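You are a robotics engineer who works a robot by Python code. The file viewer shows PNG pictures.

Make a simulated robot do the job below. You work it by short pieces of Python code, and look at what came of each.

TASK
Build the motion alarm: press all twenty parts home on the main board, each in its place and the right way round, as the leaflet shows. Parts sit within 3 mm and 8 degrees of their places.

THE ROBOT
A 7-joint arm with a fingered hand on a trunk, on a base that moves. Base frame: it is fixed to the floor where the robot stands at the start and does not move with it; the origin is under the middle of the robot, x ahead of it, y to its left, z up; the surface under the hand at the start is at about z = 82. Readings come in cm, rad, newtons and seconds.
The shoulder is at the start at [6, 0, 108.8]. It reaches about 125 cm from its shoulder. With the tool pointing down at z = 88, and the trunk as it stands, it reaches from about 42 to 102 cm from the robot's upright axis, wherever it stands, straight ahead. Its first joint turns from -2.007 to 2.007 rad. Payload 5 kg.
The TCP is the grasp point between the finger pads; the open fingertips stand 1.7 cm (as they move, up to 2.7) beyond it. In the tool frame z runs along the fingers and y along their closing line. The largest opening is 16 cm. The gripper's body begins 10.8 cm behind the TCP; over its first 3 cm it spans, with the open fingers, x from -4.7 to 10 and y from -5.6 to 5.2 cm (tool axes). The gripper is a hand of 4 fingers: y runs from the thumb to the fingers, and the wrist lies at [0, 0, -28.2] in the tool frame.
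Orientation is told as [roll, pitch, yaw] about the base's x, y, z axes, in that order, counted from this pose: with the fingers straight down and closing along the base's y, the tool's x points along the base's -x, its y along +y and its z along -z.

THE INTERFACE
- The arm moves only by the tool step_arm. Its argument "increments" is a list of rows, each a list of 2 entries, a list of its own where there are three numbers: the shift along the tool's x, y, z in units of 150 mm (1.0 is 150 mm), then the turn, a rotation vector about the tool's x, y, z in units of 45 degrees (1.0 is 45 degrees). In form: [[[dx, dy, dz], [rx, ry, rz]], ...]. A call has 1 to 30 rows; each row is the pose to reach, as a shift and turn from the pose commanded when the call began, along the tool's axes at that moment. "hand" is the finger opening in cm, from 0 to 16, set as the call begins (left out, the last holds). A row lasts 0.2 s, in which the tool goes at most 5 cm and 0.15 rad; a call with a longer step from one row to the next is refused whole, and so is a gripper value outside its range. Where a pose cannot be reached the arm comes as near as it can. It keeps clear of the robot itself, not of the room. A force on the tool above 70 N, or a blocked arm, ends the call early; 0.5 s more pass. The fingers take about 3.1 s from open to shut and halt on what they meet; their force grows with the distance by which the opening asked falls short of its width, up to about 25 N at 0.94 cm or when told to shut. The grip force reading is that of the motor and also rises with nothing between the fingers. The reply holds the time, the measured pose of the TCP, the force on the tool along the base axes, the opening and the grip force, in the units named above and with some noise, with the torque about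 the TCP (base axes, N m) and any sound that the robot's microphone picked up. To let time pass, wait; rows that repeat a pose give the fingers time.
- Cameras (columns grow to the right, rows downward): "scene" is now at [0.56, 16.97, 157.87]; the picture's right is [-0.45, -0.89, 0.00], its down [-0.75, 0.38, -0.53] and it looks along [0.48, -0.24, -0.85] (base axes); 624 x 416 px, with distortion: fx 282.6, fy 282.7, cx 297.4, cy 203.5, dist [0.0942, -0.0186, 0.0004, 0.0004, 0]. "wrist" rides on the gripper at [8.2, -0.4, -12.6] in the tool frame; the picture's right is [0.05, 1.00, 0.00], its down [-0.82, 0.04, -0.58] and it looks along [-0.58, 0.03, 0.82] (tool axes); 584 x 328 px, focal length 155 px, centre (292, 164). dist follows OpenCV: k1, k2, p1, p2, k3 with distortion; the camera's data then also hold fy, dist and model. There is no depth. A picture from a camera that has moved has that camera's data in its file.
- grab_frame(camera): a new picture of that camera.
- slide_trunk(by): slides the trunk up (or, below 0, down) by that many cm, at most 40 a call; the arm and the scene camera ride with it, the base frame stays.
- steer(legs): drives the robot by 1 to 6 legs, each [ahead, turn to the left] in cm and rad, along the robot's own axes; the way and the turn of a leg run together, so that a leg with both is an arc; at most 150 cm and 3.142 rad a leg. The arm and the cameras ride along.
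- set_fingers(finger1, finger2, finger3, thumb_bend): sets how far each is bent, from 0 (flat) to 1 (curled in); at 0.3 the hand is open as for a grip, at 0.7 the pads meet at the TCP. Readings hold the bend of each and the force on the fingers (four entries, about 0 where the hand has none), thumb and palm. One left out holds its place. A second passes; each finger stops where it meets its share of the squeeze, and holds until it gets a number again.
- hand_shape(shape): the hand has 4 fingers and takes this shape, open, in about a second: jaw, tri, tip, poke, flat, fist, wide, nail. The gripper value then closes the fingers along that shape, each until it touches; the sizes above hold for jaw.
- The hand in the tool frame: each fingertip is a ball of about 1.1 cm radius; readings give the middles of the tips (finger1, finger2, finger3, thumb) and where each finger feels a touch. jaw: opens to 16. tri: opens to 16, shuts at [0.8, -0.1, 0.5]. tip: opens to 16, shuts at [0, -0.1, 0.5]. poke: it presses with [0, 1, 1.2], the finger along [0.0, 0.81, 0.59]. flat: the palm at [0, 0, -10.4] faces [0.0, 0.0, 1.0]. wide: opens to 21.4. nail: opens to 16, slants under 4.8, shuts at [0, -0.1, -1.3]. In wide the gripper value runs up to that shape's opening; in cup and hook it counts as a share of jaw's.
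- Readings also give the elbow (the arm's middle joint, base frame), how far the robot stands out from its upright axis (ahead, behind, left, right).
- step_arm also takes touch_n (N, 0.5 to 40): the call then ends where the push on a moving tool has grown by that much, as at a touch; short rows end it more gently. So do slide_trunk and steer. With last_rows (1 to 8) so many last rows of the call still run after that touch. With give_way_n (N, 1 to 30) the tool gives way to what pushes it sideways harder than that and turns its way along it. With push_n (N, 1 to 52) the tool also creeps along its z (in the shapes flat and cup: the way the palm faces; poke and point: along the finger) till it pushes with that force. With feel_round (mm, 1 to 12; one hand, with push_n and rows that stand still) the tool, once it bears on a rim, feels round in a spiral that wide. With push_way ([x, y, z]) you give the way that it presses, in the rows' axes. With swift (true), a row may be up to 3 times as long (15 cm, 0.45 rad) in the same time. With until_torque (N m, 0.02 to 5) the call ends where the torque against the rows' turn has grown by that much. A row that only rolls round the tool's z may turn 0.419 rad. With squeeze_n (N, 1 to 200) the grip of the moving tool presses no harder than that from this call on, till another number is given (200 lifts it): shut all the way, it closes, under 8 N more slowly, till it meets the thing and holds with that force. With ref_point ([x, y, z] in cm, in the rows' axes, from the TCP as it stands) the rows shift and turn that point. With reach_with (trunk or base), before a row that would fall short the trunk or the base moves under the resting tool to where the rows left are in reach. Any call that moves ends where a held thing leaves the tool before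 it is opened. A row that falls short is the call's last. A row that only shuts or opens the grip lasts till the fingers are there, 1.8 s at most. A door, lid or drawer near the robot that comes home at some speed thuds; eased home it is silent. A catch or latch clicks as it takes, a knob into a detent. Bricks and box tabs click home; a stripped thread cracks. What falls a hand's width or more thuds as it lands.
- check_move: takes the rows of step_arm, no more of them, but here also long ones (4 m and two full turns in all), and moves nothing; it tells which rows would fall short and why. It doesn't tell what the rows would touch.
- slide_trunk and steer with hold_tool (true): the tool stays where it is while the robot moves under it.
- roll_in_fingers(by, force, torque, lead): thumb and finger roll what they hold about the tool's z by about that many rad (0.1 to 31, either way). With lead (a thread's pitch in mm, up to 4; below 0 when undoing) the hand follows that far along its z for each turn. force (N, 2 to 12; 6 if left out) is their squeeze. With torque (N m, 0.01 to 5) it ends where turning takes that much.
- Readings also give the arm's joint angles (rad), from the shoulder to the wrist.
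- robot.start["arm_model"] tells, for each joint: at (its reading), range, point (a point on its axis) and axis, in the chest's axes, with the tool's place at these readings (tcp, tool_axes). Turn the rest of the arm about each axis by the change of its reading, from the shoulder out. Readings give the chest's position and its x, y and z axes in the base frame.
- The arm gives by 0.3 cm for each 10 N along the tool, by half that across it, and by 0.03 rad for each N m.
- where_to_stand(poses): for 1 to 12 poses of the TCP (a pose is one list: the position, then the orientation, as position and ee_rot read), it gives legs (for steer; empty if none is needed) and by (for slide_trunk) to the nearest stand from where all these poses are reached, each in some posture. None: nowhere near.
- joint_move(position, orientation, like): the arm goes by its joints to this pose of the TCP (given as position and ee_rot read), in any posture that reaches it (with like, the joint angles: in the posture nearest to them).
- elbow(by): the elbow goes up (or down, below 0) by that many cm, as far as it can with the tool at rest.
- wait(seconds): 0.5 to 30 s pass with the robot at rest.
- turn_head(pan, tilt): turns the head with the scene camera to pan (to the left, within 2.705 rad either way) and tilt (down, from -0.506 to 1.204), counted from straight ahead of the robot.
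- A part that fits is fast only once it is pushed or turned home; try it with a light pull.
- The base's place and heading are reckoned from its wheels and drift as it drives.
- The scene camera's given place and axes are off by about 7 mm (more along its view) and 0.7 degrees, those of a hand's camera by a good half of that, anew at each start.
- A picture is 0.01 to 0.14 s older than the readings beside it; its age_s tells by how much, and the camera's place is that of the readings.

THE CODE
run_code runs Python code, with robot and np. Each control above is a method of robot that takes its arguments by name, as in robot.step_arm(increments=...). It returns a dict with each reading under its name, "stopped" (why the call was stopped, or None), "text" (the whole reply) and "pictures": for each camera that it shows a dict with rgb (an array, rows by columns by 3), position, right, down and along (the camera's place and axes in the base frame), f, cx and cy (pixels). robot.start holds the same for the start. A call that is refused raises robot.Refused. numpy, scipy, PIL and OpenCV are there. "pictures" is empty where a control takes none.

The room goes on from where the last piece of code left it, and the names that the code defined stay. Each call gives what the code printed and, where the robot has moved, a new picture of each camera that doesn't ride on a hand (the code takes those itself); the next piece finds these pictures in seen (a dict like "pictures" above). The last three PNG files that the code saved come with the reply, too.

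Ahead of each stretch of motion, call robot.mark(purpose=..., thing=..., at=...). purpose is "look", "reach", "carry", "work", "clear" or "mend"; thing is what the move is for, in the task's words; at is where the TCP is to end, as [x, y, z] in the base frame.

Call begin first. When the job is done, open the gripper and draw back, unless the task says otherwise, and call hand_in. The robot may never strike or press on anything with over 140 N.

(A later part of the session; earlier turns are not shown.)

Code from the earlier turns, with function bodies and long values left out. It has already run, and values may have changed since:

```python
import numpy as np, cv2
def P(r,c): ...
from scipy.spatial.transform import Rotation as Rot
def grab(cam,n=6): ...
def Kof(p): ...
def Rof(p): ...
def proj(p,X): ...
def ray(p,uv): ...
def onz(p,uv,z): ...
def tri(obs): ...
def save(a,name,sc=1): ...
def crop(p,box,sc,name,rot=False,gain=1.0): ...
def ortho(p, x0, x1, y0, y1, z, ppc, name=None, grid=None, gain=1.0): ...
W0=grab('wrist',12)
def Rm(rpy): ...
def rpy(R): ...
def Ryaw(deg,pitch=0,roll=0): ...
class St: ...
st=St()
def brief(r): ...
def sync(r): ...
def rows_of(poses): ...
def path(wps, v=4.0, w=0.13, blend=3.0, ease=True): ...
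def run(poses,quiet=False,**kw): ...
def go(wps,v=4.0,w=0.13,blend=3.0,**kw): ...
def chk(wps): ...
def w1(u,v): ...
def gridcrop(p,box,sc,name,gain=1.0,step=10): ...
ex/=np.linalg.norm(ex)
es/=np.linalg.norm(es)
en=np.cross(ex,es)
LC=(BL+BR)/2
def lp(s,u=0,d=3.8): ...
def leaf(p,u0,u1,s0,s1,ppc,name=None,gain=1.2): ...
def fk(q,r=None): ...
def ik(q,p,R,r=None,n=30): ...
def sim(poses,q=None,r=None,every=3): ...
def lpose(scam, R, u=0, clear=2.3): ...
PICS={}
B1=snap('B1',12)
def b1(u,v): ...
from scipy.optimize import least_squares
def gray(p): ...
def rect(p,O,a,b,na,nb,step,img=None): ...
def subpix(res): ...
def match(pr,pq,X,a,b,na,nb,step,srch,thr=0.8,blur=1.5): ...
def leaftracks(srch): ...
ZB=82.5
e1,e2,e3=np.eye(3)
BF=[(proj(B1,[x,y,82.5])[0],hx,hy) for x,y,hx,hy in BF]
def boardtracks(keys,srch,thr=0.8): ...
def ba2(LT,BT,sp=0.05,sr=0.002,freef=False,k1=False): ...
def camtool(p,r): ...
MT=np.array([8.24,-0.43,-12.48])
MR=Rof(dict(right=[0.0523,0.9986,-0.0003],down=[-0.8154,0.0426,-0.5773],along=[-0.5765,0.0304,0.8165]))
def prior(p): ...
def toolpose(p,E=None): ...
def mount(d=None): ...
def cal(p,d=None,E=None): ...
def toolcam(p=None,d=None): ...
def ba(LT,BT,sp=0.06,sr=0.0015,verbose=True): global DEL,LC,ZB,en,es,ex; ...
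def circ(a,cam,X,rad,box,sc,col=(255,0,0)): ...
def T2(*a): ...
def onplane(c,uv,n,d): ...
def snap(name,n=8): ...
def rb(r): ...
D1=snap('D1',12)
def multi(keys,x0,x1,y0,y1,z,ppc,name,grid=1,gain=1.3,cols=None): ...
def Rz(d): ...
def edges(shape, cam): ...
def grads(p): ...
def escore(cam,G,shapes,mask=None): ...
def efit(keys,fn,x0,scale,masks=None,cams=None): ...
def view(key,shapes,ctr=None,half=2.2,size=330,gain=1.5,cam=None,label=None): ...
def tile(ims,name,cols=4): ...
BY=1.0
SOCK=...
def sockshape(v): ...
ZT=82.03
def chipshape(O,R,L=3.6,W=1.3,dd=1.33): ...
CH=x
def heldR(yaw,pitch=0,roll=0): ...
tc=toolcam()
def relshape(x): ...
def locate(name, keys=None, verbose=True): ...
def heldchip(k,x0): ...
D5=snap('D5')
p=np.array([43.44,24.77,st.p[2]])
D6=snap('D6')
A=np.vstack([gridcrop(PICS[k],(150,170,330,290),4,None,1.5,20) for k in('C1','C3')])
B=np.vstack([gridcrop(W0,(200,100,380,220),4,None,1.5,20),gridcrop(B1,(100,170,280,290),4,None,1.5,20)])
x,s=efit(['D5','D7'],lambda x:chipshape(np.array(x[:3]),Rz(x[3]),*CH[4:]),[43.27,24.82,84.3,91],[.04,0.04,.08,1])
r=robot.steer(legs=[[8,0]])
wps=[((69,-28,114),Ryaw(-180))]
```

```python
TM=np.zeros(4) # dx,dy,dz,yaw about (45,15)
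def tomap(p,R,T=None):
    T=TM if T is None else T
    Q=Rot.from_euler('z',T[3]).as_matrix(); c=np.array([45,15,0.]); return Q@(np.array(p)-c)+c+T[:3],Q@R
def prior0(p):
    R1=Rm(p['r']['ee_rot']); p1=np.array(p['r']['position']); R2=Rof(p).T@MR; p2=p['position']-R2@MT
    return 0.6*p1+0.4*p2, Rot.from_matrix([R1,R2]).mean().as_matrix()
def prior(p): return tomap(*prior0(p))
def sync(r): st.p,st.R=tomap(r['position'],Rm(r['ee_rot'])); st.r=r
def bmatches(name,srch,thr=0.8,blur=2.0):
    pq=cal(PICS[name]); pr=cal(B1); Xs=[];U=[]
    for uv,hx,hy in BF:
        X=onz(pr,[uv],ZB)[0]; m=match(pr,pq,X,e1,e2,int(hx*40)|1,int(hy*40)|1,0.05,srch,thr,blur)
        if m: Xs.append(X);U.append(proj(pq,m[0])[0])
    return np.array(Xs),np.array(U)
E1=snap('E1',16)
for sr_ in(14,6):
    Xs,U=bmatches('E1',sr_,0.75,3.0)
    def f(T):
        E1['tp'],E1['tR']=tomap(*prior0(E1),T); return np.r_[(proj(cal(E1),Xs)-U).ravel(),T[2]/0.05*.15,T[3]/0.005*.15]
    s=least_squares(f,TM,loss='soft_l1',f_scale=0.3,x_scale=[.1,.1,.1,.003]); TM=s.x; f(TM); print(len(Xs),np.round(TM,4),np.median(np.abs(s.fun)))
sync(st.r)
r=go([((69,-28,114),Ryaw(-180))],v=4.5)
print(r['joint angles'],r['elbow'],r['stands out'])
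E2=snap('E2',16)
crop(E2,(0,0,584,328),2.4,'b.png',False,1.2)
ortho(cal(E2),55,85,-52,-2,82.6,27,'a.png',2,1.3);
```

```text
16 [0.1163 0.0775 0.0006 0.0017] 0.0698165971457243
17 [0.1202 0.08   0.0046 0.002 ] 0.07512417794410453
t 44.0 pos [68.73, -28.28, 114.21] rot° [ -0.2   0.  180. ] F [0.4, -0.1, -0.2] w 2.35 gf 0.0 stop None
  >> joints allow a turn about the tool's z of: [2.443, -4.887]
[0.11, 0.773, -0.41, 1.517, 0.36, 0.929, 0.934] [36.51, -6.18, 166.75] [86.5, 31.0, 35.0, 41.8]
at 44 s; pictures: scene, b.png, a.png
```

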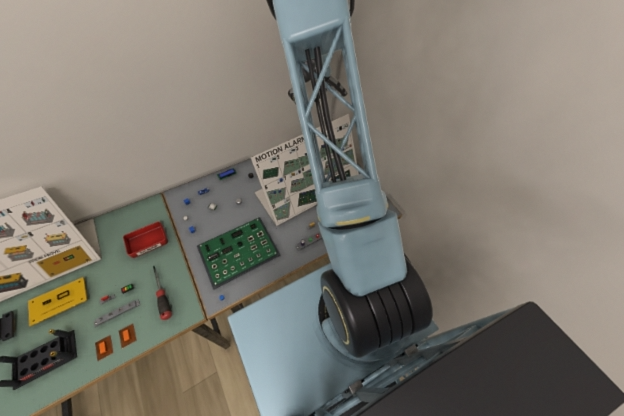

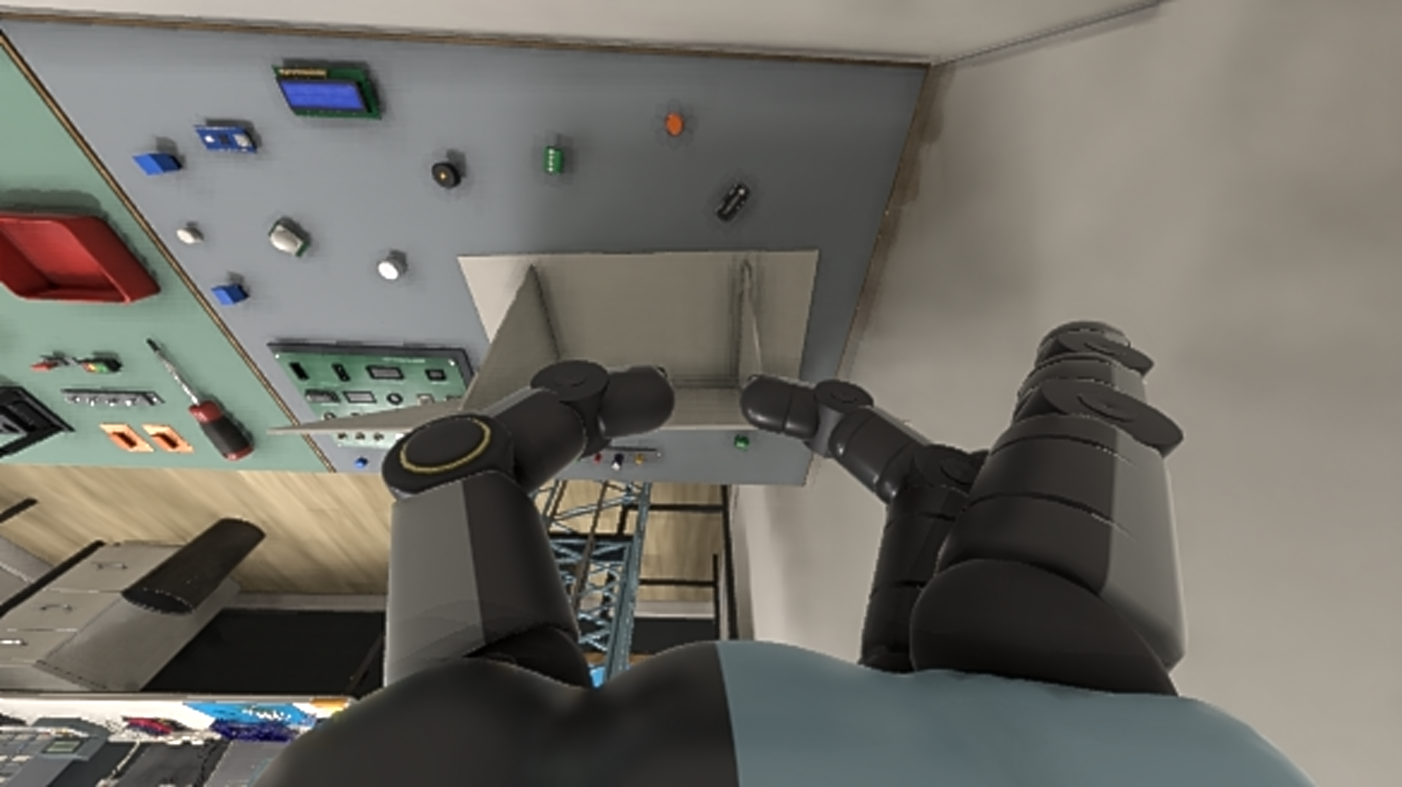

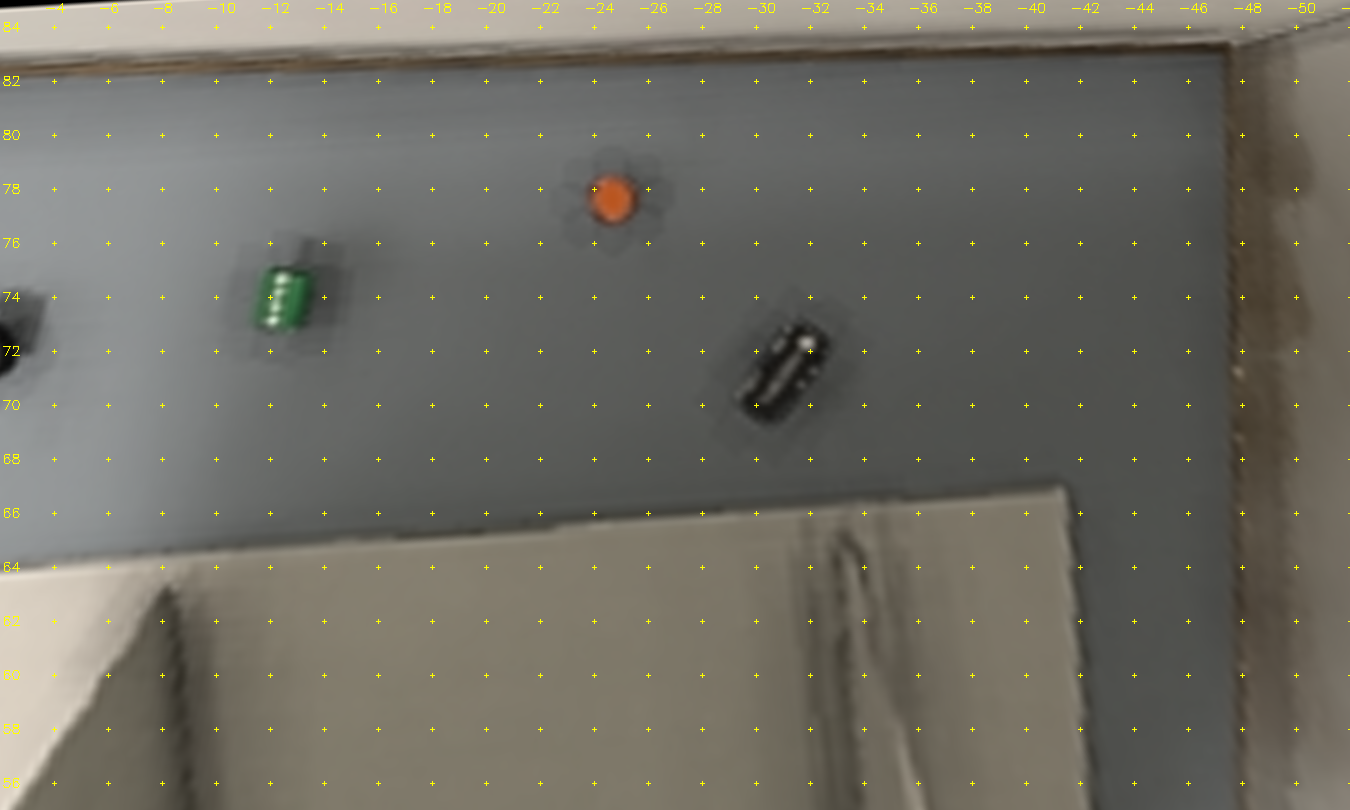

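```python
from scipy.spatial import cKDTree
c=cal(E2); f24=lambda u,v:(u/2.4-0.5,v/2.4-0.5)
g0=onz(c,[f24(531,266),f24(745,262)],82.35); print(g0)
print('brace',onplane(c,[f24(495,338),f24(463,402)],ex,g0[0]@ex), (onplane(c,[f24(463,402)],ex,g0[0]@ex)-LC)@en)
tl=onplane(c,[f24(272,431),f24(500,432),f24(800,428)],en,LC@en); print('top',tl)
print('plate',onz(c,[f24(458,258),f24(818,252)],82.35),'table',onz(c,[f24(2,28),f24(928,66),f24(803,484)],ZT))
x,s=efit(['E2'],lambda x:chipshape(np.array(x[:3]),Rz(x[3]),*CH[4:]),[71.2,-31.0,82.72,-36],[.1,0.1,0,2]); print(np.round(x,2)); chip2=x
tile([view('E2',chipshape(np.array(x[:3]),Rz(x[3]),*CH[4:]),size=500,half=3,gain=2),view('E2',[],ctr=[78,7,83],size=500,half=6,gain=1.3)],'a.png')
def boxpts(c,yaw,lx,ly,z0,z1,d=0.12):
    g=lambda a,b:np.linspace(a,b,max(2,int((b-a)/d)+1))
    X,Y,Z=g(-lx/2,lx/2),g(-ly/2,ly/2),g(z0,z1); P=[]
    for a,b,cc in((X,Y,[z1]),(X,[Y[0],Y[-1]],Z),([X[0],X[-1]],Y,Z)): P.append(np.array(np.meshgrid(a,b,cc)).reshape(3,-1).T)
    return np.vstack(P)@Rz(yaw).T+[c[0],c[1],0]
def cylpts(c,r,z0,z1,d=0.12):
    t=np.linspace(0,2*np.pi,int(2*np.pi*r/d)+4); P=[np.c_[r*np.cos(t),r*np.sin(t),0*t+z] for z in np.linspace(z0,z1,int((z1-z0)/d)+2)]+[np.c_[q*np.cos(t),q*np.sin(t),0*t+z1] for q in np.arange(0,r,d)]
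    return np.vstack(P)+[c[0],c[1],0]
def tripts(a,b,c_,d=0.3):
    n=int(max(np.linalg.norm(b-a),np.linalg.norm(c_-a))/d)+2; u,v=np.meshgrid(np.linspace(0,1,n),np.linspace(0,1,n)); m=u+v<=1.0001
    return a+u[m][:,None]*(b-a)+v[m][:,None]*(c_-a)
OBS={}
def setobs(n,P):
    if P is None: OBS.pop(n,None)
    else: OBS[n]=cKDTree(P)
u,v=np.meshgrid(np.arange(-21.6,21.7,.3),np.arange(0,30.8,.3)); setobs('leaflet',LC+u.ravel()[:,None]*ex+v.ravel()[:,None]*es)
```

```text
[[ 63.04651648  -7.9660744   82.35      ]
 [ 65.03683893 -33.18213491  82.35      ]]
brace [[ 59.67845902  -8.26864216  94.34056943]
 [ 57.55409744  -8.45948312 101.90347633]] [-1.11999232]
top [[ 59.23375797   0.35838158 108.13441988]
 [ 60.82604183 -15.40013068 108.94161821]
 [ 61.8992388  -34.70299265 108.41447969]]
plate [[ 63.46563235   0.37532641  82.35      ]
 [ 66.67343804 -41.46458437  82.35      ]] table [[ 80.95371056  34.19665028  82.03      ]
 [ 83.32994667 -47.60156512  82.03      ]
 [ 26.89873034 -48.58105217  82.03      ]]
[ 71.22 -31.06  82.72 -35.94]
at 44 s; pictures: a.png
```

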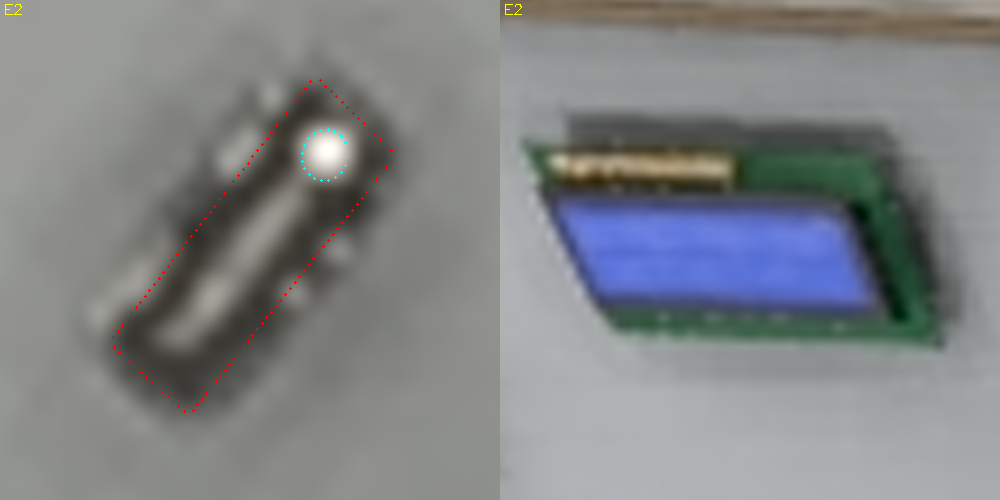

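```python
G=[]
for g in g0:
    u_=(g-LC)@ex; a=LC+ex*u_; G.append(tripts(g+[0.2,0,0],a,a+es*24.8+[0.3,0,0]))
setobs('braces',np.vstack(G))
setobs('plate',boxpts(((63.47+66.67)/2-9.5,(0.38-41.46)/2-0.72),4.38,19.1,42,82.0,82.4,0.3))
setobs('board',boxpts((41.7,16.1),BY,17.5,24.2,83.3,ZB,0.2)); setobs('bbase',boxpts((41.7,16.1),BY,19,25.8,82,82.5,0.25))
for n,v in SOCK.items(): setobs('s_'+n,boxpts(v[1:3],BY,v[3],v[4],ZB,ZB+v[5]) if v[0]=='box' else cylpts(v[1:3],v[3],ZB,ZB+v[5]))
setobs('chip1',boxpts((43.25,24.8),BY,1.5,3.6,ZB,84.32))
setobs('relA',boxpts(relA[:2],relA[2],1.9,1.55,82,84.06)); setobs('relB',boxpts(relB[:2],relB[2],1.55,1.9,82,84.06))
setobs('pir',np.r_[boxpts((64.6,18.25),40,3.2,2.4,82,83.2),cylpts((64.6,18.25),1.1,83,84.3)])
setobs('ctrl',boxpts((73.4,19.2),0,1.9,4.4,82,83.2)); setobs('disp',boxpts((77.8,7.1),1,3.7,8.1,82,83.6))
setobs('buz',cylpts((72.1,-1.7),1.1,82,83.9)); setobs('terB',boxpts((74.0,-12.8),-12,2.2,1.5,82,83.9)); setobs('orange',cylpts((77.65,-24.75),.8,82,83.3))
setobs('knob',cylpts((62,8.2),1.1,82,84)); setobs('white',cylpts((64.3,29.1),.8,82,83.3))
def capsule(a,b,ra,rb_,d=0.5):
    a=np.array(a,float);b=np.array(b,float); t=np.linspace(0,1,int(np.linalg.norm(b-a)/d)+2)[:,None]; return np.c_[a+(b-a)*t,ra+(rb_-ra)*t]
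SIDE=np.array([[0.0,12.5,-1.5],[.06,11.95,-1.03],[.08,11.7,-.9],[.18,10.55,0.0],[.22,10.0,.17],[.3,9.0,.62]])
def handspheres(shape='nail',o=2.3,side=0.01):
    if shape=='nail':
        h=o/2; f=[(0,h+1.05,-1.2),(0,h+3.65,-1.85),(0,6.6+h*.35,-5.3)]; t=[(0,-h-1.3,-1.38),(0,-h-4.15,-1.9),(0,-7.5-h*.4,-5.2)]
    else: f,t=TIPGEO(o)
    y,z=np.interp(side,SIDE[:,0],SIDE[:,1]),np.interp(side,SIDE[:,0],SIDE[:,2]); S={}
    S['f2']=np.r_[capsule(f[0],f[1],1.08,1.1,.3),capsule(f[1],f[2],1.15,1.3),capsule(f[2],(0,4.5,-10.3),1.3,1.4)]
    S['th']=np.r_[capsule(t[0],t[1],1.22,1.25,.3),capsule(t[1],t[2],1.3,1.6),capsule(t[2],(0,-4.3,-11),1.7,1.7)]
    for n,x in(('f1',3),('f3',-3)): S[n]=np.r_[capsule((x,y,z),(x,y-.3,z-2.7),1.15,1.2),capsule((x,y-.3,z-2.7),(x,8.6,-6.8),1.25,1.35),capsule((x,8.6,-6.8),(x,4.5,-10.3),1.35,1.4)]
    S['palm']=np.array([(x,y,z,2.2) for x in(-2.8,0,2.8) for y in(-3.5,0,3.5) for z in(-12.5,-15)]+[(0,0,z,4.6) for z in(-17,-19,-21,-23)])
    S['cam']=np.r_[capsule((5,-.6,-14),(8.4,-.6,-13.2),1.8,2.2)]; S['wrist']=np.array([(0,0,-28.2,7.)])
    return S
def unmap(p,R):
    Q=Rot.from_euler('z',TM[3]).as_matrix(); c=np.array([45,15,0.]); return Q.T@(p-c-TM[:3])+c,Q.T@R
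def clear(poses,skip=(),arm=True,lim=1.5,q=None,**hk):
    S=handspheres(**hk); best={}; q=np.array(st.r['joint angles']) if q is None else q; qs=[]
    def upd(k,d,i):
        if d<best.get(k,(1e9,))[0]: best[k]=(round(float(d),2),i)
    for i,(p,R) in enumerate(poses):
        W={n:(p+s[:,:3]@R.T,s[:,3]) for n,s in S.items()}
        if arm:
            q,e=ik(q,*unmap(p,R)); qs.append(q); pts=fk(q)[2]
            if e>1e-3: upd(('reach','ik'),-e*100,i)
            s=capsule(pts[5],pts[3],6,7,2); W['fore']=(s[:,:3],s[:,3]); W['elbow']=(pts[3][None],np.array([10.]))
        for n,(C,r_) in W.items():
            for o,t in OBS.items():
                if o in skip: continue
                upd((n,o),(t.query(C)[0]-r_).min(),i)
            upd((n,'backwall'),((82.0-0.029*C[:,1]-C[:,0])-r_).min(),i); upd((n,'sidewall'),((C[:,1]+47.6+0.017*(83-C[:,0]))-r_).min(),i)
            if 'table' not in skip: upd((n,'table'),(C[:,2]-ZT-r_).min(),i)
    print('clear(%d):'%len(poses),[(k[0]+'-'+k[1],)+v for k,v in sorted(best.items(),key=lambda a:a[1][0]) if v[0]<lim], 'q',np.round(q,2) if arm else '')
    return q
sync(st.r)
Rg=Ryaw(-216,0,2.0); print(np.round(Rg[:,1],3))
wps=[((70.6,-30,106),Ryaw(-188)),((71.1,-31,96),Ryaw(-212,0,1.5)),((71.2,-31.05,86),Rg)]
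ps=path(wps,v=3,w=0.08); clear(ps+[(np.array([71.2,-31.05,81.9]),Rg)],lim=4);
```

```text
[-0.587 -0.809  0.035]
clear(14): [('th-table', -0.06, 13), ('f2-table', 0.07, 13), ('f3-plate', 0.22, 13), ('f1-table', 0.57, 13), ('f3-table', 0.57, 13), ('f1-plate', 0.74, 13), ('f3-braces', 0.82, 13), ('th-orange', 1.18, 13), ('f3-leaflet', 1.34, 4), ('f2-plate', 1.54, 13), ('cam-backwall', 1.67, 4), ('f2-braces', 2.72, 13), ('fore-leaflet', 2.83, 13), ('palm-leaflet', 3.13, 8), ('palm-braces', 3.14, 13), ('wrist-leaflet', 3.17, 13), ('f1-sidewall', 3.5, 6)] q [ 0.14  1.31 -0.43  1.28  0.62  0.69  1.43]
at 44 s; pictures: none, as the robot has not moved
```

```python
wps=[((70.4,-29.5,106),Ryaw(-183)),((71.1,-30.8,96),Ryaw(-208,0,1.5)),((71.2,-31.05,85.5),Rg)]
ps=path(wps,v=3,w=0.09); clear(ps,lim=3)
robot.mark(purpose='reach',thing='chip',at=[71.2,-31.05,81.9])
r=run(ps); print(r['joint angles'],r['elbow'])
E3=snap('E3',12)
x,s=efit(['E3'],lambda x:chipshape(np.array(x[:3]),Rz(x[3]),*CH[4:]),chip2,[.1,0.1,0,2]); print(np.round(x,2)); chip2=x; print(toolpose(E3)[0],st.p)
crop(E3,(0,0,584,328),2.4,'b.png',False,1.3)
tile([view('E3',chipshape(np.array(x[:3]),Rz(x[3]),*CH[4:]),size=600,half=4,gain=2)],'a.png')
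```

```text
clear(13): [('f3-braces', 1.47, 12), ('cam-backwall', 1.65, 5), ('f3-leaflet', 2.0, 4)] q [ 0.13  1.25 -0.44  1.32  0.61  0.72  1.43]
t 47.0 pos [70.96, -30.78, 85.08] rot° [1.900e+00 1.000e-01 1.441e+02] F [-0.3, 0.3, -0.9] w 2.35 gf 0.1 stop None
  >> joints allow a turn about the tool's z of: [1.745, -5.411]
[0.127, 1.248, -0.435, 1.325, 0.606, 0.705, 1.431] [47.06, -8.33, 145.84]
[ 71.39 -30.99  82.72 -36.89]
[ 71.17588422 -30.68786523  85.11257361] [ 71.2  -31.05  85.5 ]
at 47 s; pictures: scene, b.png, a.png
```

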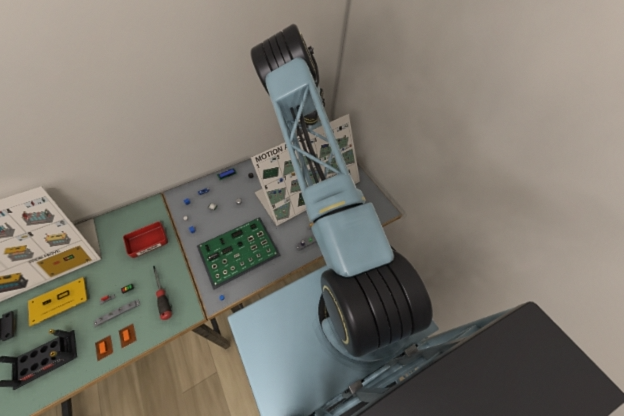

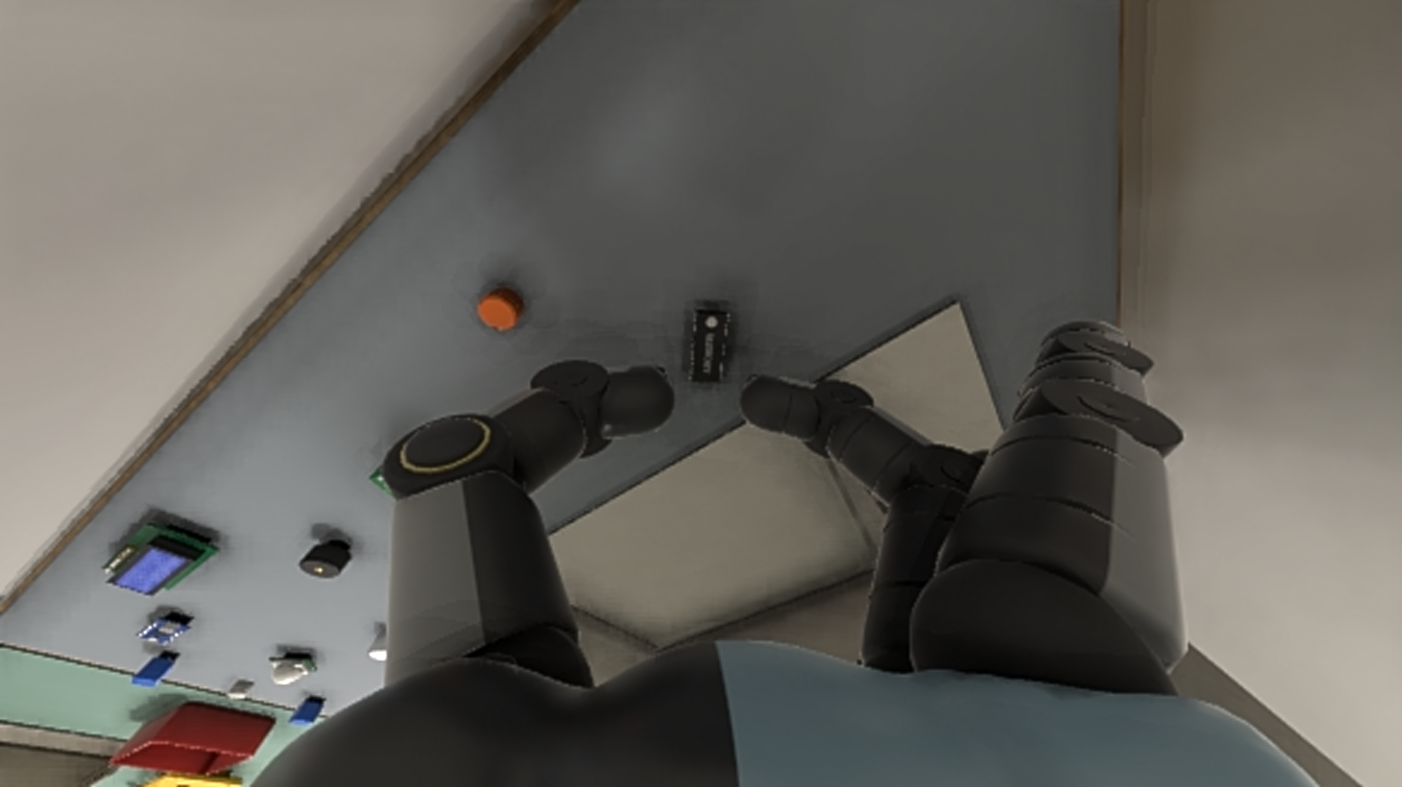

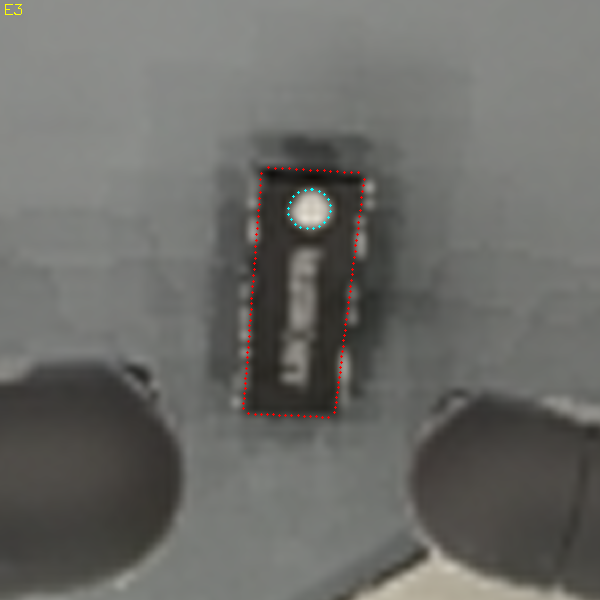

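```python
def down(p,R,zend,touch=2,fast=0.45,slow=0.14,slowzone=0.55,**kw):
    # descend from st.p to above p, finishing the sideways part early, slow over the last stretch
    zs=[];z=st.p[2]
    while z>zend+1e-6:
        z=max(zend,z-(fast if z-fast>=zend+slowzone else max(slow,z-zend-slowzone) )); zs.append(z)
    n=max(1,min(3,len(zs)//3)); rv=Rot.from_matrix(R@st.R.T).as_rotvec(); ps=[]
    for i,z in enumerate(zs):
        a=min(1,(i+1)/n); ps.append((np.r_[st.p[:2]+(np.array(p[:2])-st.p[:2])*a,z],Rot.from_rotvec(rv*a).as_matrix()@st.R))
    r=run(ps,touch_n=touch,**kw) if touch else run(ps,**kw)
    return r
st.p,st.R=toolpose(E3)
Rg=Ryaw(-216.6,0,2.0); p=np.array([71.35,-30.96,0])+0.14*Rg[:,1]
r=down(p,Rg,81.6,slowzone=0.7); rb(r)
E4=snap('E4')
y,s=efit(['E4'],lambda y:chipshape(np.array(y[:3]),heldR(y[3],0,2),*CH[4:]),[0.05,-0.15,-0.8,0],[.08,.08,0,1],cams=[tc]); print(np.round(y,2))
tile([view('E4',chipshape(np.array(y[:3]),heldR(y[3]),*CH[4:]),size=600,half=4,gain=2,cam=tc)],'a.png')
```

```text
t 49.9 pos [71.11, -31.48, 81.95] rot° [  2.    0.  143.1] F [1.4, -0.2, 2.3] w 2.38 gf 0.1 stop stopped in row 12: the force on the tool changed by as much as was asked; the commanded pose now lies on the row's line, as far along as the tool got
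  >> touch: [-, -, -, [-0.05, -2.54, -0.21]]
  >> joints allow a turn about the tool's z of: [1.745, -5.411]
  >> stopped in row 12: the force on the tool changed by as much as was asked; the commanded pose now lies on the row's line, as far along as the tool got
   tips [-0.01, 2.2, -1.19] [0.02, -2.52, -1.38] ff [0.0, 0.0, 0.1, 0.0, 0.9, 0.0] T [0.01, -0.02, -0.01]
[-0.07 -0.21 -0.8   0.12]
at 50 s; pictures: scene, a.png
```

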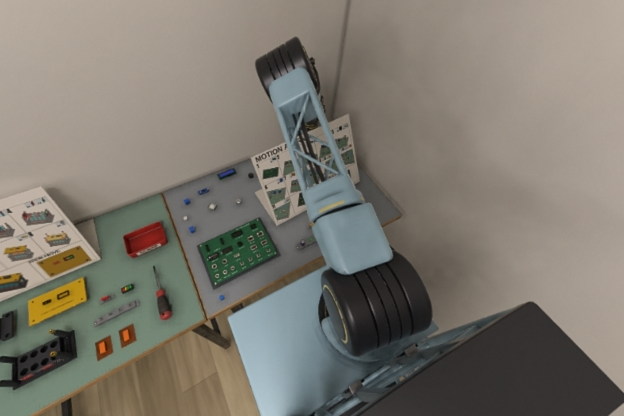

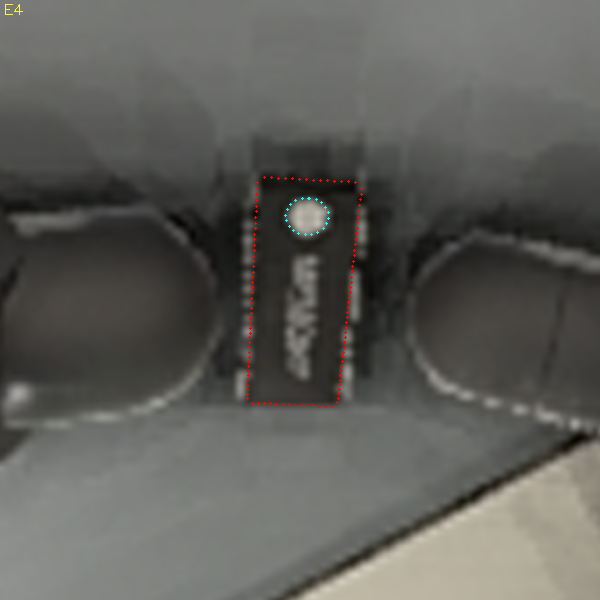

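```python
Rk=st.R.copy()
r=run([(st.p,st.R)]*3,hand=0.2,squeeze_n=5,push_n=4); rb(r); print(r['fingertips'],r['bend'])
E5=snap('E5')
y,s=efit(['E5'],lambda y:chipshape(np.array(y[:3]),heldR(y[3],0,2),*CH[4:]),[-0.05,-0.22,-0.8,0],[.06,.06,0,1],cams=[tc]); print(np.round(y,2),toolpose(E5)[0],toolpose(E4)[0])
tile([view('E5',chipshape(np.array(y[:3]),heldR(y[3]),*CH[4:]),size=600,half=4,gain=2,cam=tc)],'a.png')
```

```text
t 52.3 pos [71.06, -31.46, 81.92] rot° [ 3.00e+00 -1.00e-01  1.43e+02] F [-1.5, -2.3, 6.1] w 0.67 gf 5.6 stop None
  >> mean force: [-0.93, -1.24, 5.9]
  >> touch: [[2.73, 10.81, 0.29], [-0.08, 0.58, -0.67], [-3.02, 11.27, 0.3], [0.0, -0.83, -0.67]]
  >> joints allow a turn about the tool's z of: [1.745, -5.411]
   tips [0.03, 1.31, -1.17] [0.08, -1.79, -1.32] ff [1.4, 4.2, 4.0, 0.0, 5.0, 0.0] T [-0.38, 0.41, 0.01]
[[3.07, 11.13, -0.46], [0.03, 1.31, -1.17], [-3.04, 11.32, -0.6], [0.08, -1.79, -1.32]] [0.12, 0.73, 0.12, 0.58]
[-0.04 -0.23 -0.8   0.07] [ 71.18295419 -31.38052375  81.96863244] [ 71.30565426 -31.2731984   81.92025125]
at 52 s; pictures: scene, a.png
```

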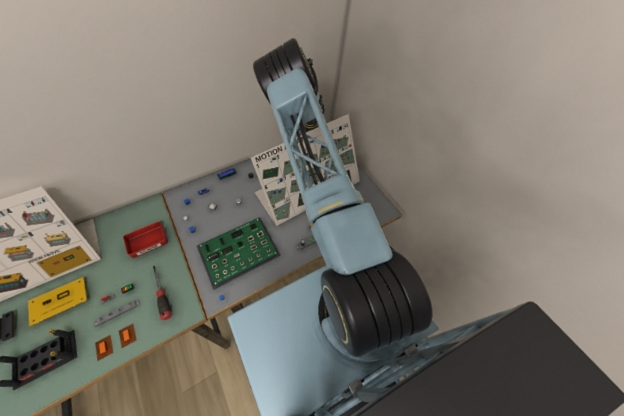

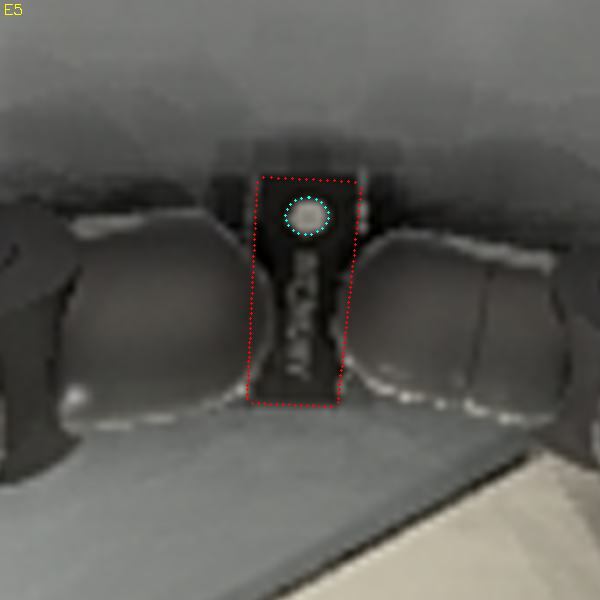

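```python
def liftthen(wps,R=None,dzs=(0.3,0.9,1.7,2.6),**pk):
    R=st.R if R is None else R
    lift=[(st.p+[0,0,dz],R) for dz in dzs]; sp,sR=st.p,st.R; st.p,st.R=lift[-1]
    rest=path(wps,**pk); st.p,st.R=sp,sR; return lift+rest
st.p=toolpose(E5)[0]+[0.05,0.05,-0.18]; st.R=Rk
wps=[((71.0,-30,93),Ryaw(-197,0,1)),((69.3,-20,98),Ryaw(-181)),((67,8,98),Ryaw(-168)),((55,19,93),Ryaw(-112)),((43.57,19.6,86.3),Ryaw(-88.6,0,1))]
ps=liftthen(wps,v=4,w=0.11,blend=7); clear(ps[2:],lim=2.5,o=0.8,side=0.21)
```

```text
clear(29): [('f3-plate', 0.17, 0), ('f1-plate', 0.44, 0), ('f1-table', 0.54, 0), ('f3-table', 0.54, 0), ('f3-braces', 1.24, 0), ('th-table', 1.56, 0), ('cam-backwall', 1.59, 4), ('f2-table', 1.63, 0)] q [-0.43  0.93 -0.01  2.19 -0.03  0.01  0.43]
at 52 s; pictures: none, as the robot has not moved
```

```python
robot.mark(purpose='carry',thing='chip',at=[43.57,19.6,83.8])
r=run(ps); rb(r); print(r['fingertips'],r['joint angles'])
F1=snap('F1',12)
def locate(name,first=10,upd=0.0):
    global TM
    p=PICS[name]
    for srch in(first,5):
        Xs,U=bmatches(name,srch)
        if len(Xs)<3: print('too few',len(Xs)); return toolpose(p)
        s=least_squares(lambda E:np.r_[(proj(cal(p,E=E),Xs)-U).ravel(),E[:3]/0.002*.15,E[3:]/np.array([.12,.12,.07])*.15],p['E'],loss='soft_l1',f_scale=0.3,x_scale=[.002]*3+[.05]*3)
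        p['E']=s.x
    t,R=toolpose(p); e=np.linalg.norm(proj(cal(p),Xs)-U,axis=1)
    print(name,'n',len(Xs),'res',np.round(np.median(e),2),'E',np.round(s.x[3:],2),np.round(s.x[:3],4),'tcp',np.round(t,2),np.round(np.degrees(rpy(R)),2))
    return t,R
t,R=locate('F1')
hs=heldchip('F1',[-0.04,-0.23,-0.8,0,0])
tile([view('F1',sockshape(SOCK['chip2'])+hs,size=700,half=4,gain=2.2),view('F1',[],ctr=[43.34,19.6,ZB],size=700,half=4,gain=2.2)],'a.png')
```

```text
t 59.3 pos [43.55, 19.61, 86.12] rot° [  0.9  -0.1 -88.7] F [1.1, -0.2, 0.2] w 0.61 gf 4.9 stop None
  >> touch: [-, [0.06, 0.45, -0.51], -, [0.0, -0.9, -0.61]]
  >> joints allow a turn about the tool's z of: [5.411, -4.887]
   tips [0.04, 1.17, -1.18] [0.03, -1.8, -1.32] ff [0.1, 4.3, 0.0, 0.0, 4.3, 0.0] T [-0.06, -0.02, 0.0]
[[2.98, 10.86, -0.22], [0.04, 1.17, -1.18], [-2.96, 9.93, 0.2], [0.03, -1.8, -1.32]] [-0.433, 0.93, -0.009, 2.182, -0.038, 0.017, 0.438]
F1 n 16 res 0.22 E [ 0.06 -0.13 -0.07] [-0.0009 -0.001  -0.0017] tcp [43.73 19.56 86.09] [  0.91  -0.17 -88.67]
[ 0.03 -0.26 -0.8   0.67  0.  ] chip bottom [43.47 19.53 86.2 ]
at 59 s; pictures: scene, a.png
```

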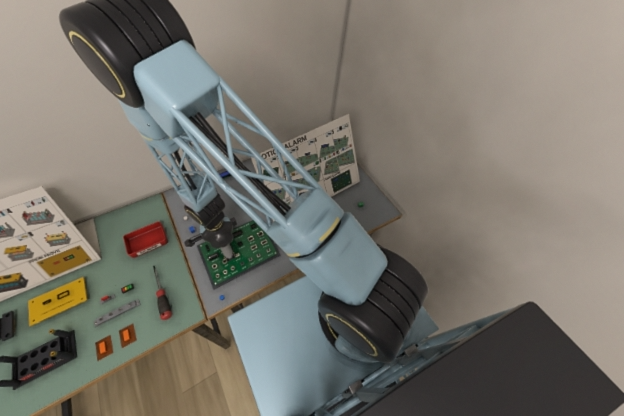

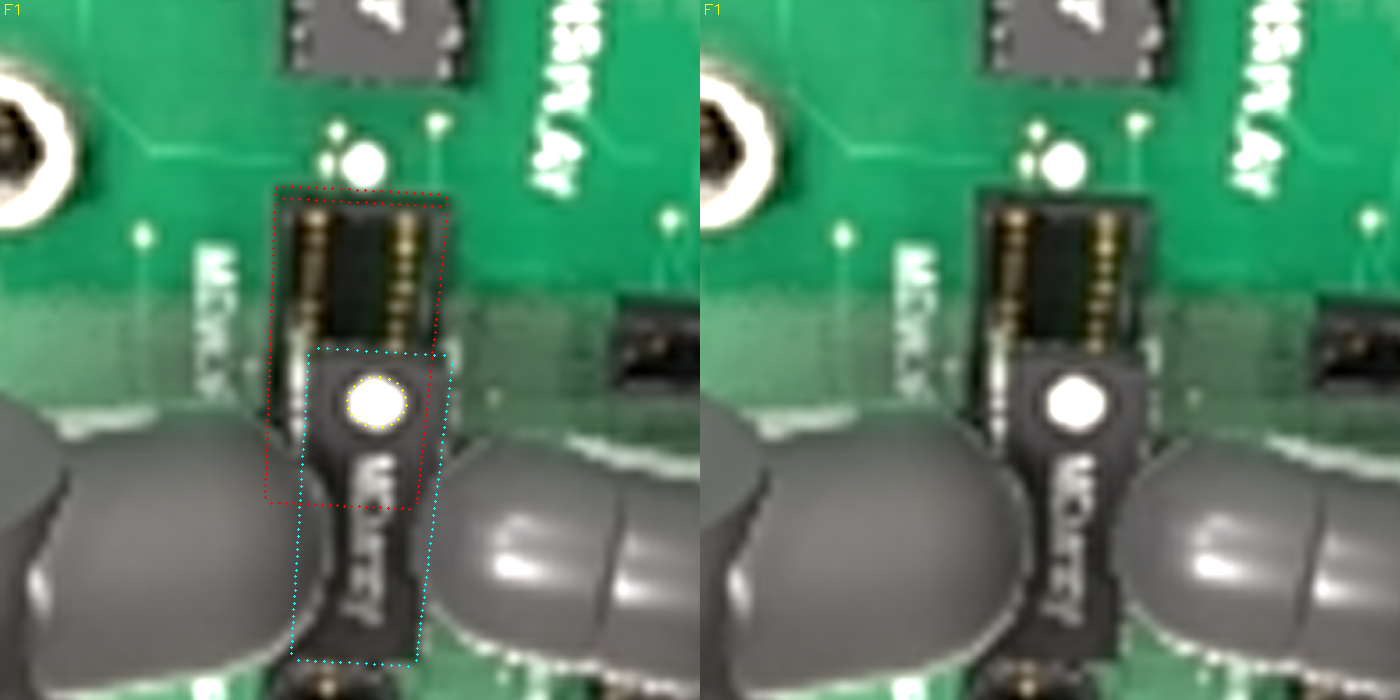

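```python
SOCK['chip2'][1:3]=[43.36,19.58]
st.p,st.R=t,R; Rp=Ryaw(-88.3,0,1)
r=go([((43.62,19.67,84.3),Rp)],v=1.2); rb(r)
F2=snap('F2'); t,R=locate('F2')
y,s=efit(['F2'],lambda y:chipshape(np.array(y[:3]),heldR(y[3]),*CH[4:]),[-0.04,-0.26,-0.7,0.6],[.04,.04,0,1],cams=[tc]); b_=t+R@(y[:3]+[-0.05,0,0.69]); print(np.round(y,2),b_)
tile([view('F2',sockshape(SOCK['chip2'])+chipshape(t+R@y[:3],R@heldR(y[3]),*CH[4:]),size=700,half=3,gain=2.2)],'a.png')
```

```text
t 60.3 pos [43.54, 19.72, 84.45] rot° [  0.7  -0.1 -88.2] F [-0.7, -0.8, 0.1] w 0.61 gf 4.9 stop None
  >> touch: [-, [0.02, 0.46, -0.5], -, [-0.02, -0.92, -0.58]]
  >> joints allow a turn about the tool's z of: [4.189, -5.061]
   tips [0.04, 1.17, -1.18] [0.03, -1.8, -1.32] ff [0.0, 4.2, 0.1, 0.1, 4.3, 0.1] T [-0.02, 0.01, 0.01]
F2 n 17 res 0.21 E [-0.07 -0.12 -0.1 ] [-0.002   0.0015 -0.001 ] tcp [43.56 19.62 84.29] [  0.65  -0.24 -88.18]
[-0.04 -0.26 -0.7   0.86] [43.30043505 19.5257811  84.29689616]
at 60 s; pictures: scene, a.png
```

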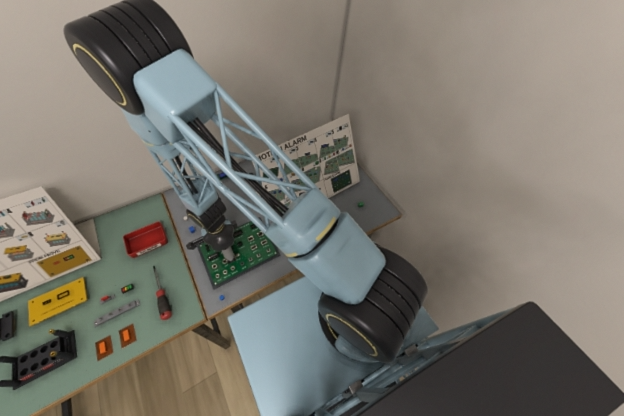

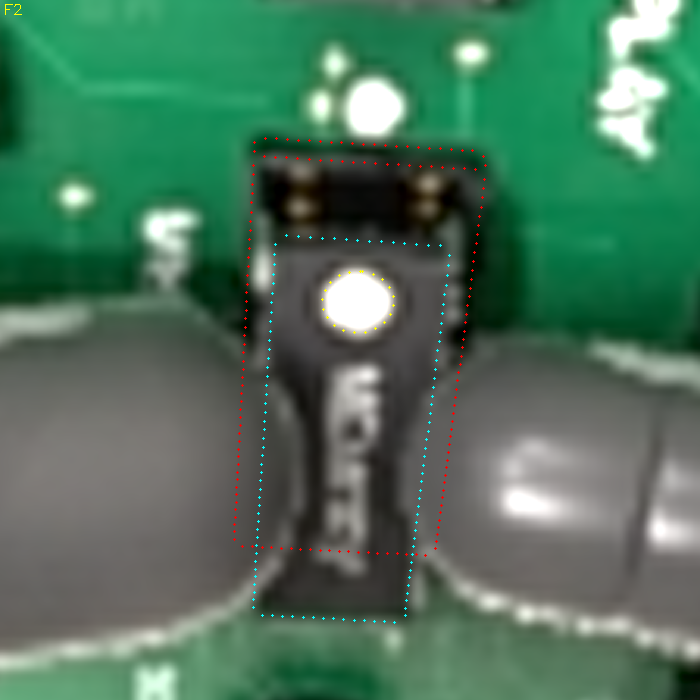

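```python
st.p,st.R=t,R
p=t+[0.055,0.055,0]
r=run([(p+[0,0,-d],R) for d in (0.12,0.24,0.36,0.48,0.6,0.72,0.84,0.96)],touch_n=3); rb(r)
F3=snap('F3'); t,R=locate('F3')
y,s=efit(['F3'],lambda y:chipshape(np.array(y[:3]),heldR(y[3]),*CH[4:]),[-0.04,-0.26,-0.7,0.6],[.04,.04,0,1],cams=[tc]); b_=t+R@(y[:3]+[-0.05,0,0.69]); print(np.round(y,2),b_)
ims=[view('F3',sockshape(SOCK['chip2'])+chipshape(t+R@y[:3],R@heldR(y[3]),*CH[4:]),size=700,half=3,gain=2.2)]
if np.linalg.norm(b_[:2]-SOCK['chip2'][1:3])<0.12 and b_[2]<83.95:
    st.p,st.R=t,R
    r=run([(t+[0,0,d],R) for d in (0.03,0.06,0.5,1.1)],hand=1.9)
    F4=snap('F4'); t,R=locate('F4')
    x,s=efit(['F4'],lambda x:chipshape(np.array(x[:3]),Rz(x[3]),*CH[4:]),[43.36,19.63,84.35,91],[.03,0,.08,0.5]); print(np.round(x,2))
    ims.append(view('F4',sockshape(SOCK['chip2'])+chipshape(np.array(x[:3]),Rz(x[3]),*CH[4:]),size=700,half=3,gain=2.2))
tile(ims,'a.png')
```

```text
t 62.0 pos [43.47, 19.85, 83.95] rot° [  0.8  -0.1 -88.3] F [0.2, 0.9, 0.7] w 0.62 gf 4.7 stop stopped in row 6: the force on the tool changed by as much as was asked; the commanded pose now lies on the row's line, as far along as the tool got
  >> touch: [-, [-0.01, 0.57, -0.37], -, [0.01, -0.84, -0.57]]
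  >> joints allow a turn about the tool's z of: [4.189, -5.061]
  >> stopped in row 6: the force on the tool changed by as much as was asked; the commanded pose now lies on the row's line, as far along as the tool got
   tips [0.02, 1.26, -1.16] [0.03, -1.8, -1.32] ff [0.0, 4.9, 0.1, 0.1, 4.7, 0.1] T [0.0, -0.01, -0.02]
F3 n 16 res 0.18 E [ 0.01 -0.19 -0.09] [-0.0003  0.0019 -0.0003] tcp [43.58 19.65 83.86] [  0.64  -0.14 -88.2 ]
[-0.04 -0.25 -0.7   0.99] [43.32435095 19.55613536 83.86628074]
t 64.2 pos [43.41, 19.82, 85.0] rot° [  0.8  -0.1 -88.2] F [-0.1, 0.8, 0.0] w 1.79 gf 0.0 stop None
  >> joints allow a turn about the tool's z of: [4.189, -5.061]
F4 n 16 res 0.2 E [-0.02 -0.14 -0.07] [ 0.0006  0.0009 -0.002 ] tcp [43.48 19.69 84.89] [ 7.500e-01 -7.000e-02 -8.818e+01]
[43.45 19.63 84.29 91.66]
at 64 s; pictures: scene, a.png
```

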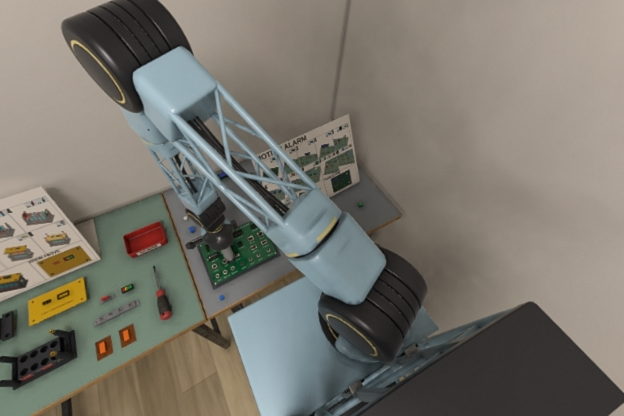

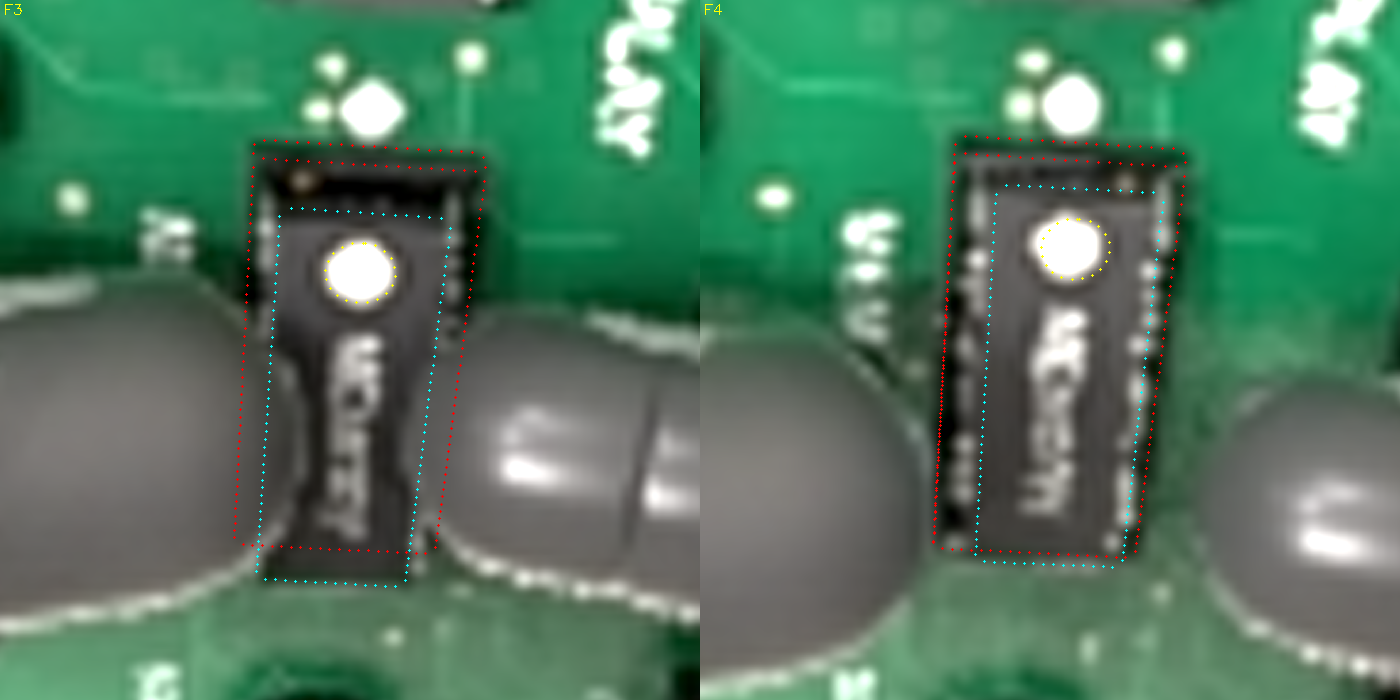

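```python
st.p,st.R=t,R
robot.mark(purpose='work',thing='chip',at=[43.52,19.6,84.1])
r=run([(np.r_[43.53,19.6,t[2]],R)]*9,hand=0,push_n=15); rb(r); print(r['fingertips'],r['bend'])
F5=snap('F5'); t,R=locate('F5')
setobs('chip2',boxpts((43.36,19.6),BY,1.5,3.6,ZB,84.32))
dE=np.mean([PICS[k]['E'][3:] for k in('F1','F2','F3','F4','F5')],0); TM[:3]+=dE; print(TM)
for k in('E1','E2','E3'): PICS[k]['tp']=PICS[k]['tp']+dE*(k!='E1')
multi(['B1','C1','D1','E1','E2','E3'],71,76,16,22.5,82.75,68,'a.png',1,1.3,3)
```

```text
t 66.5 pos [43.44, 19.59, 84.02] rot° [  0.8  -0.1 -88.2] F [1.2, 2.3, 15.1] w 0.01 gf 4.8 stop None
  >> mean force: [0.69, 0.36, 7.07]
  >> touch: [-, [0.02, 0.3, -0.6], -, [-0.01, -0.48, -0.59]]
  >> joints allow a turn about the tool's z of: [4.189, -5.061]
  >> heard: snap
   tips [-0.01, 0.78, -1.3] [0.0, -1.15, -1.56] ff [0.0, 12.3, 0.0, 0.1, 10.8, 0.0] T [0.01, 0.03, -0.01]
[[3.1, 10.37, 0.02], [-0.01, 0.78, -1.3], [-2.89, 10.32, 0.07], [0.0, -1.15, -1.56]] [0.2, 0.76, 0.2, 0.87]
F5 n 15 res 0.2 E [ 0.03 -0.05 -0.02] [-0.0002  0.0006 -0.0014] tcp [43.57 19.61 84.02] [  0.81  -0.13 -88.18]
[ 0.12261873 -0.04614904 -0.06459881  0.00203271]
at 67 s; pictures: scene, a.png
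```

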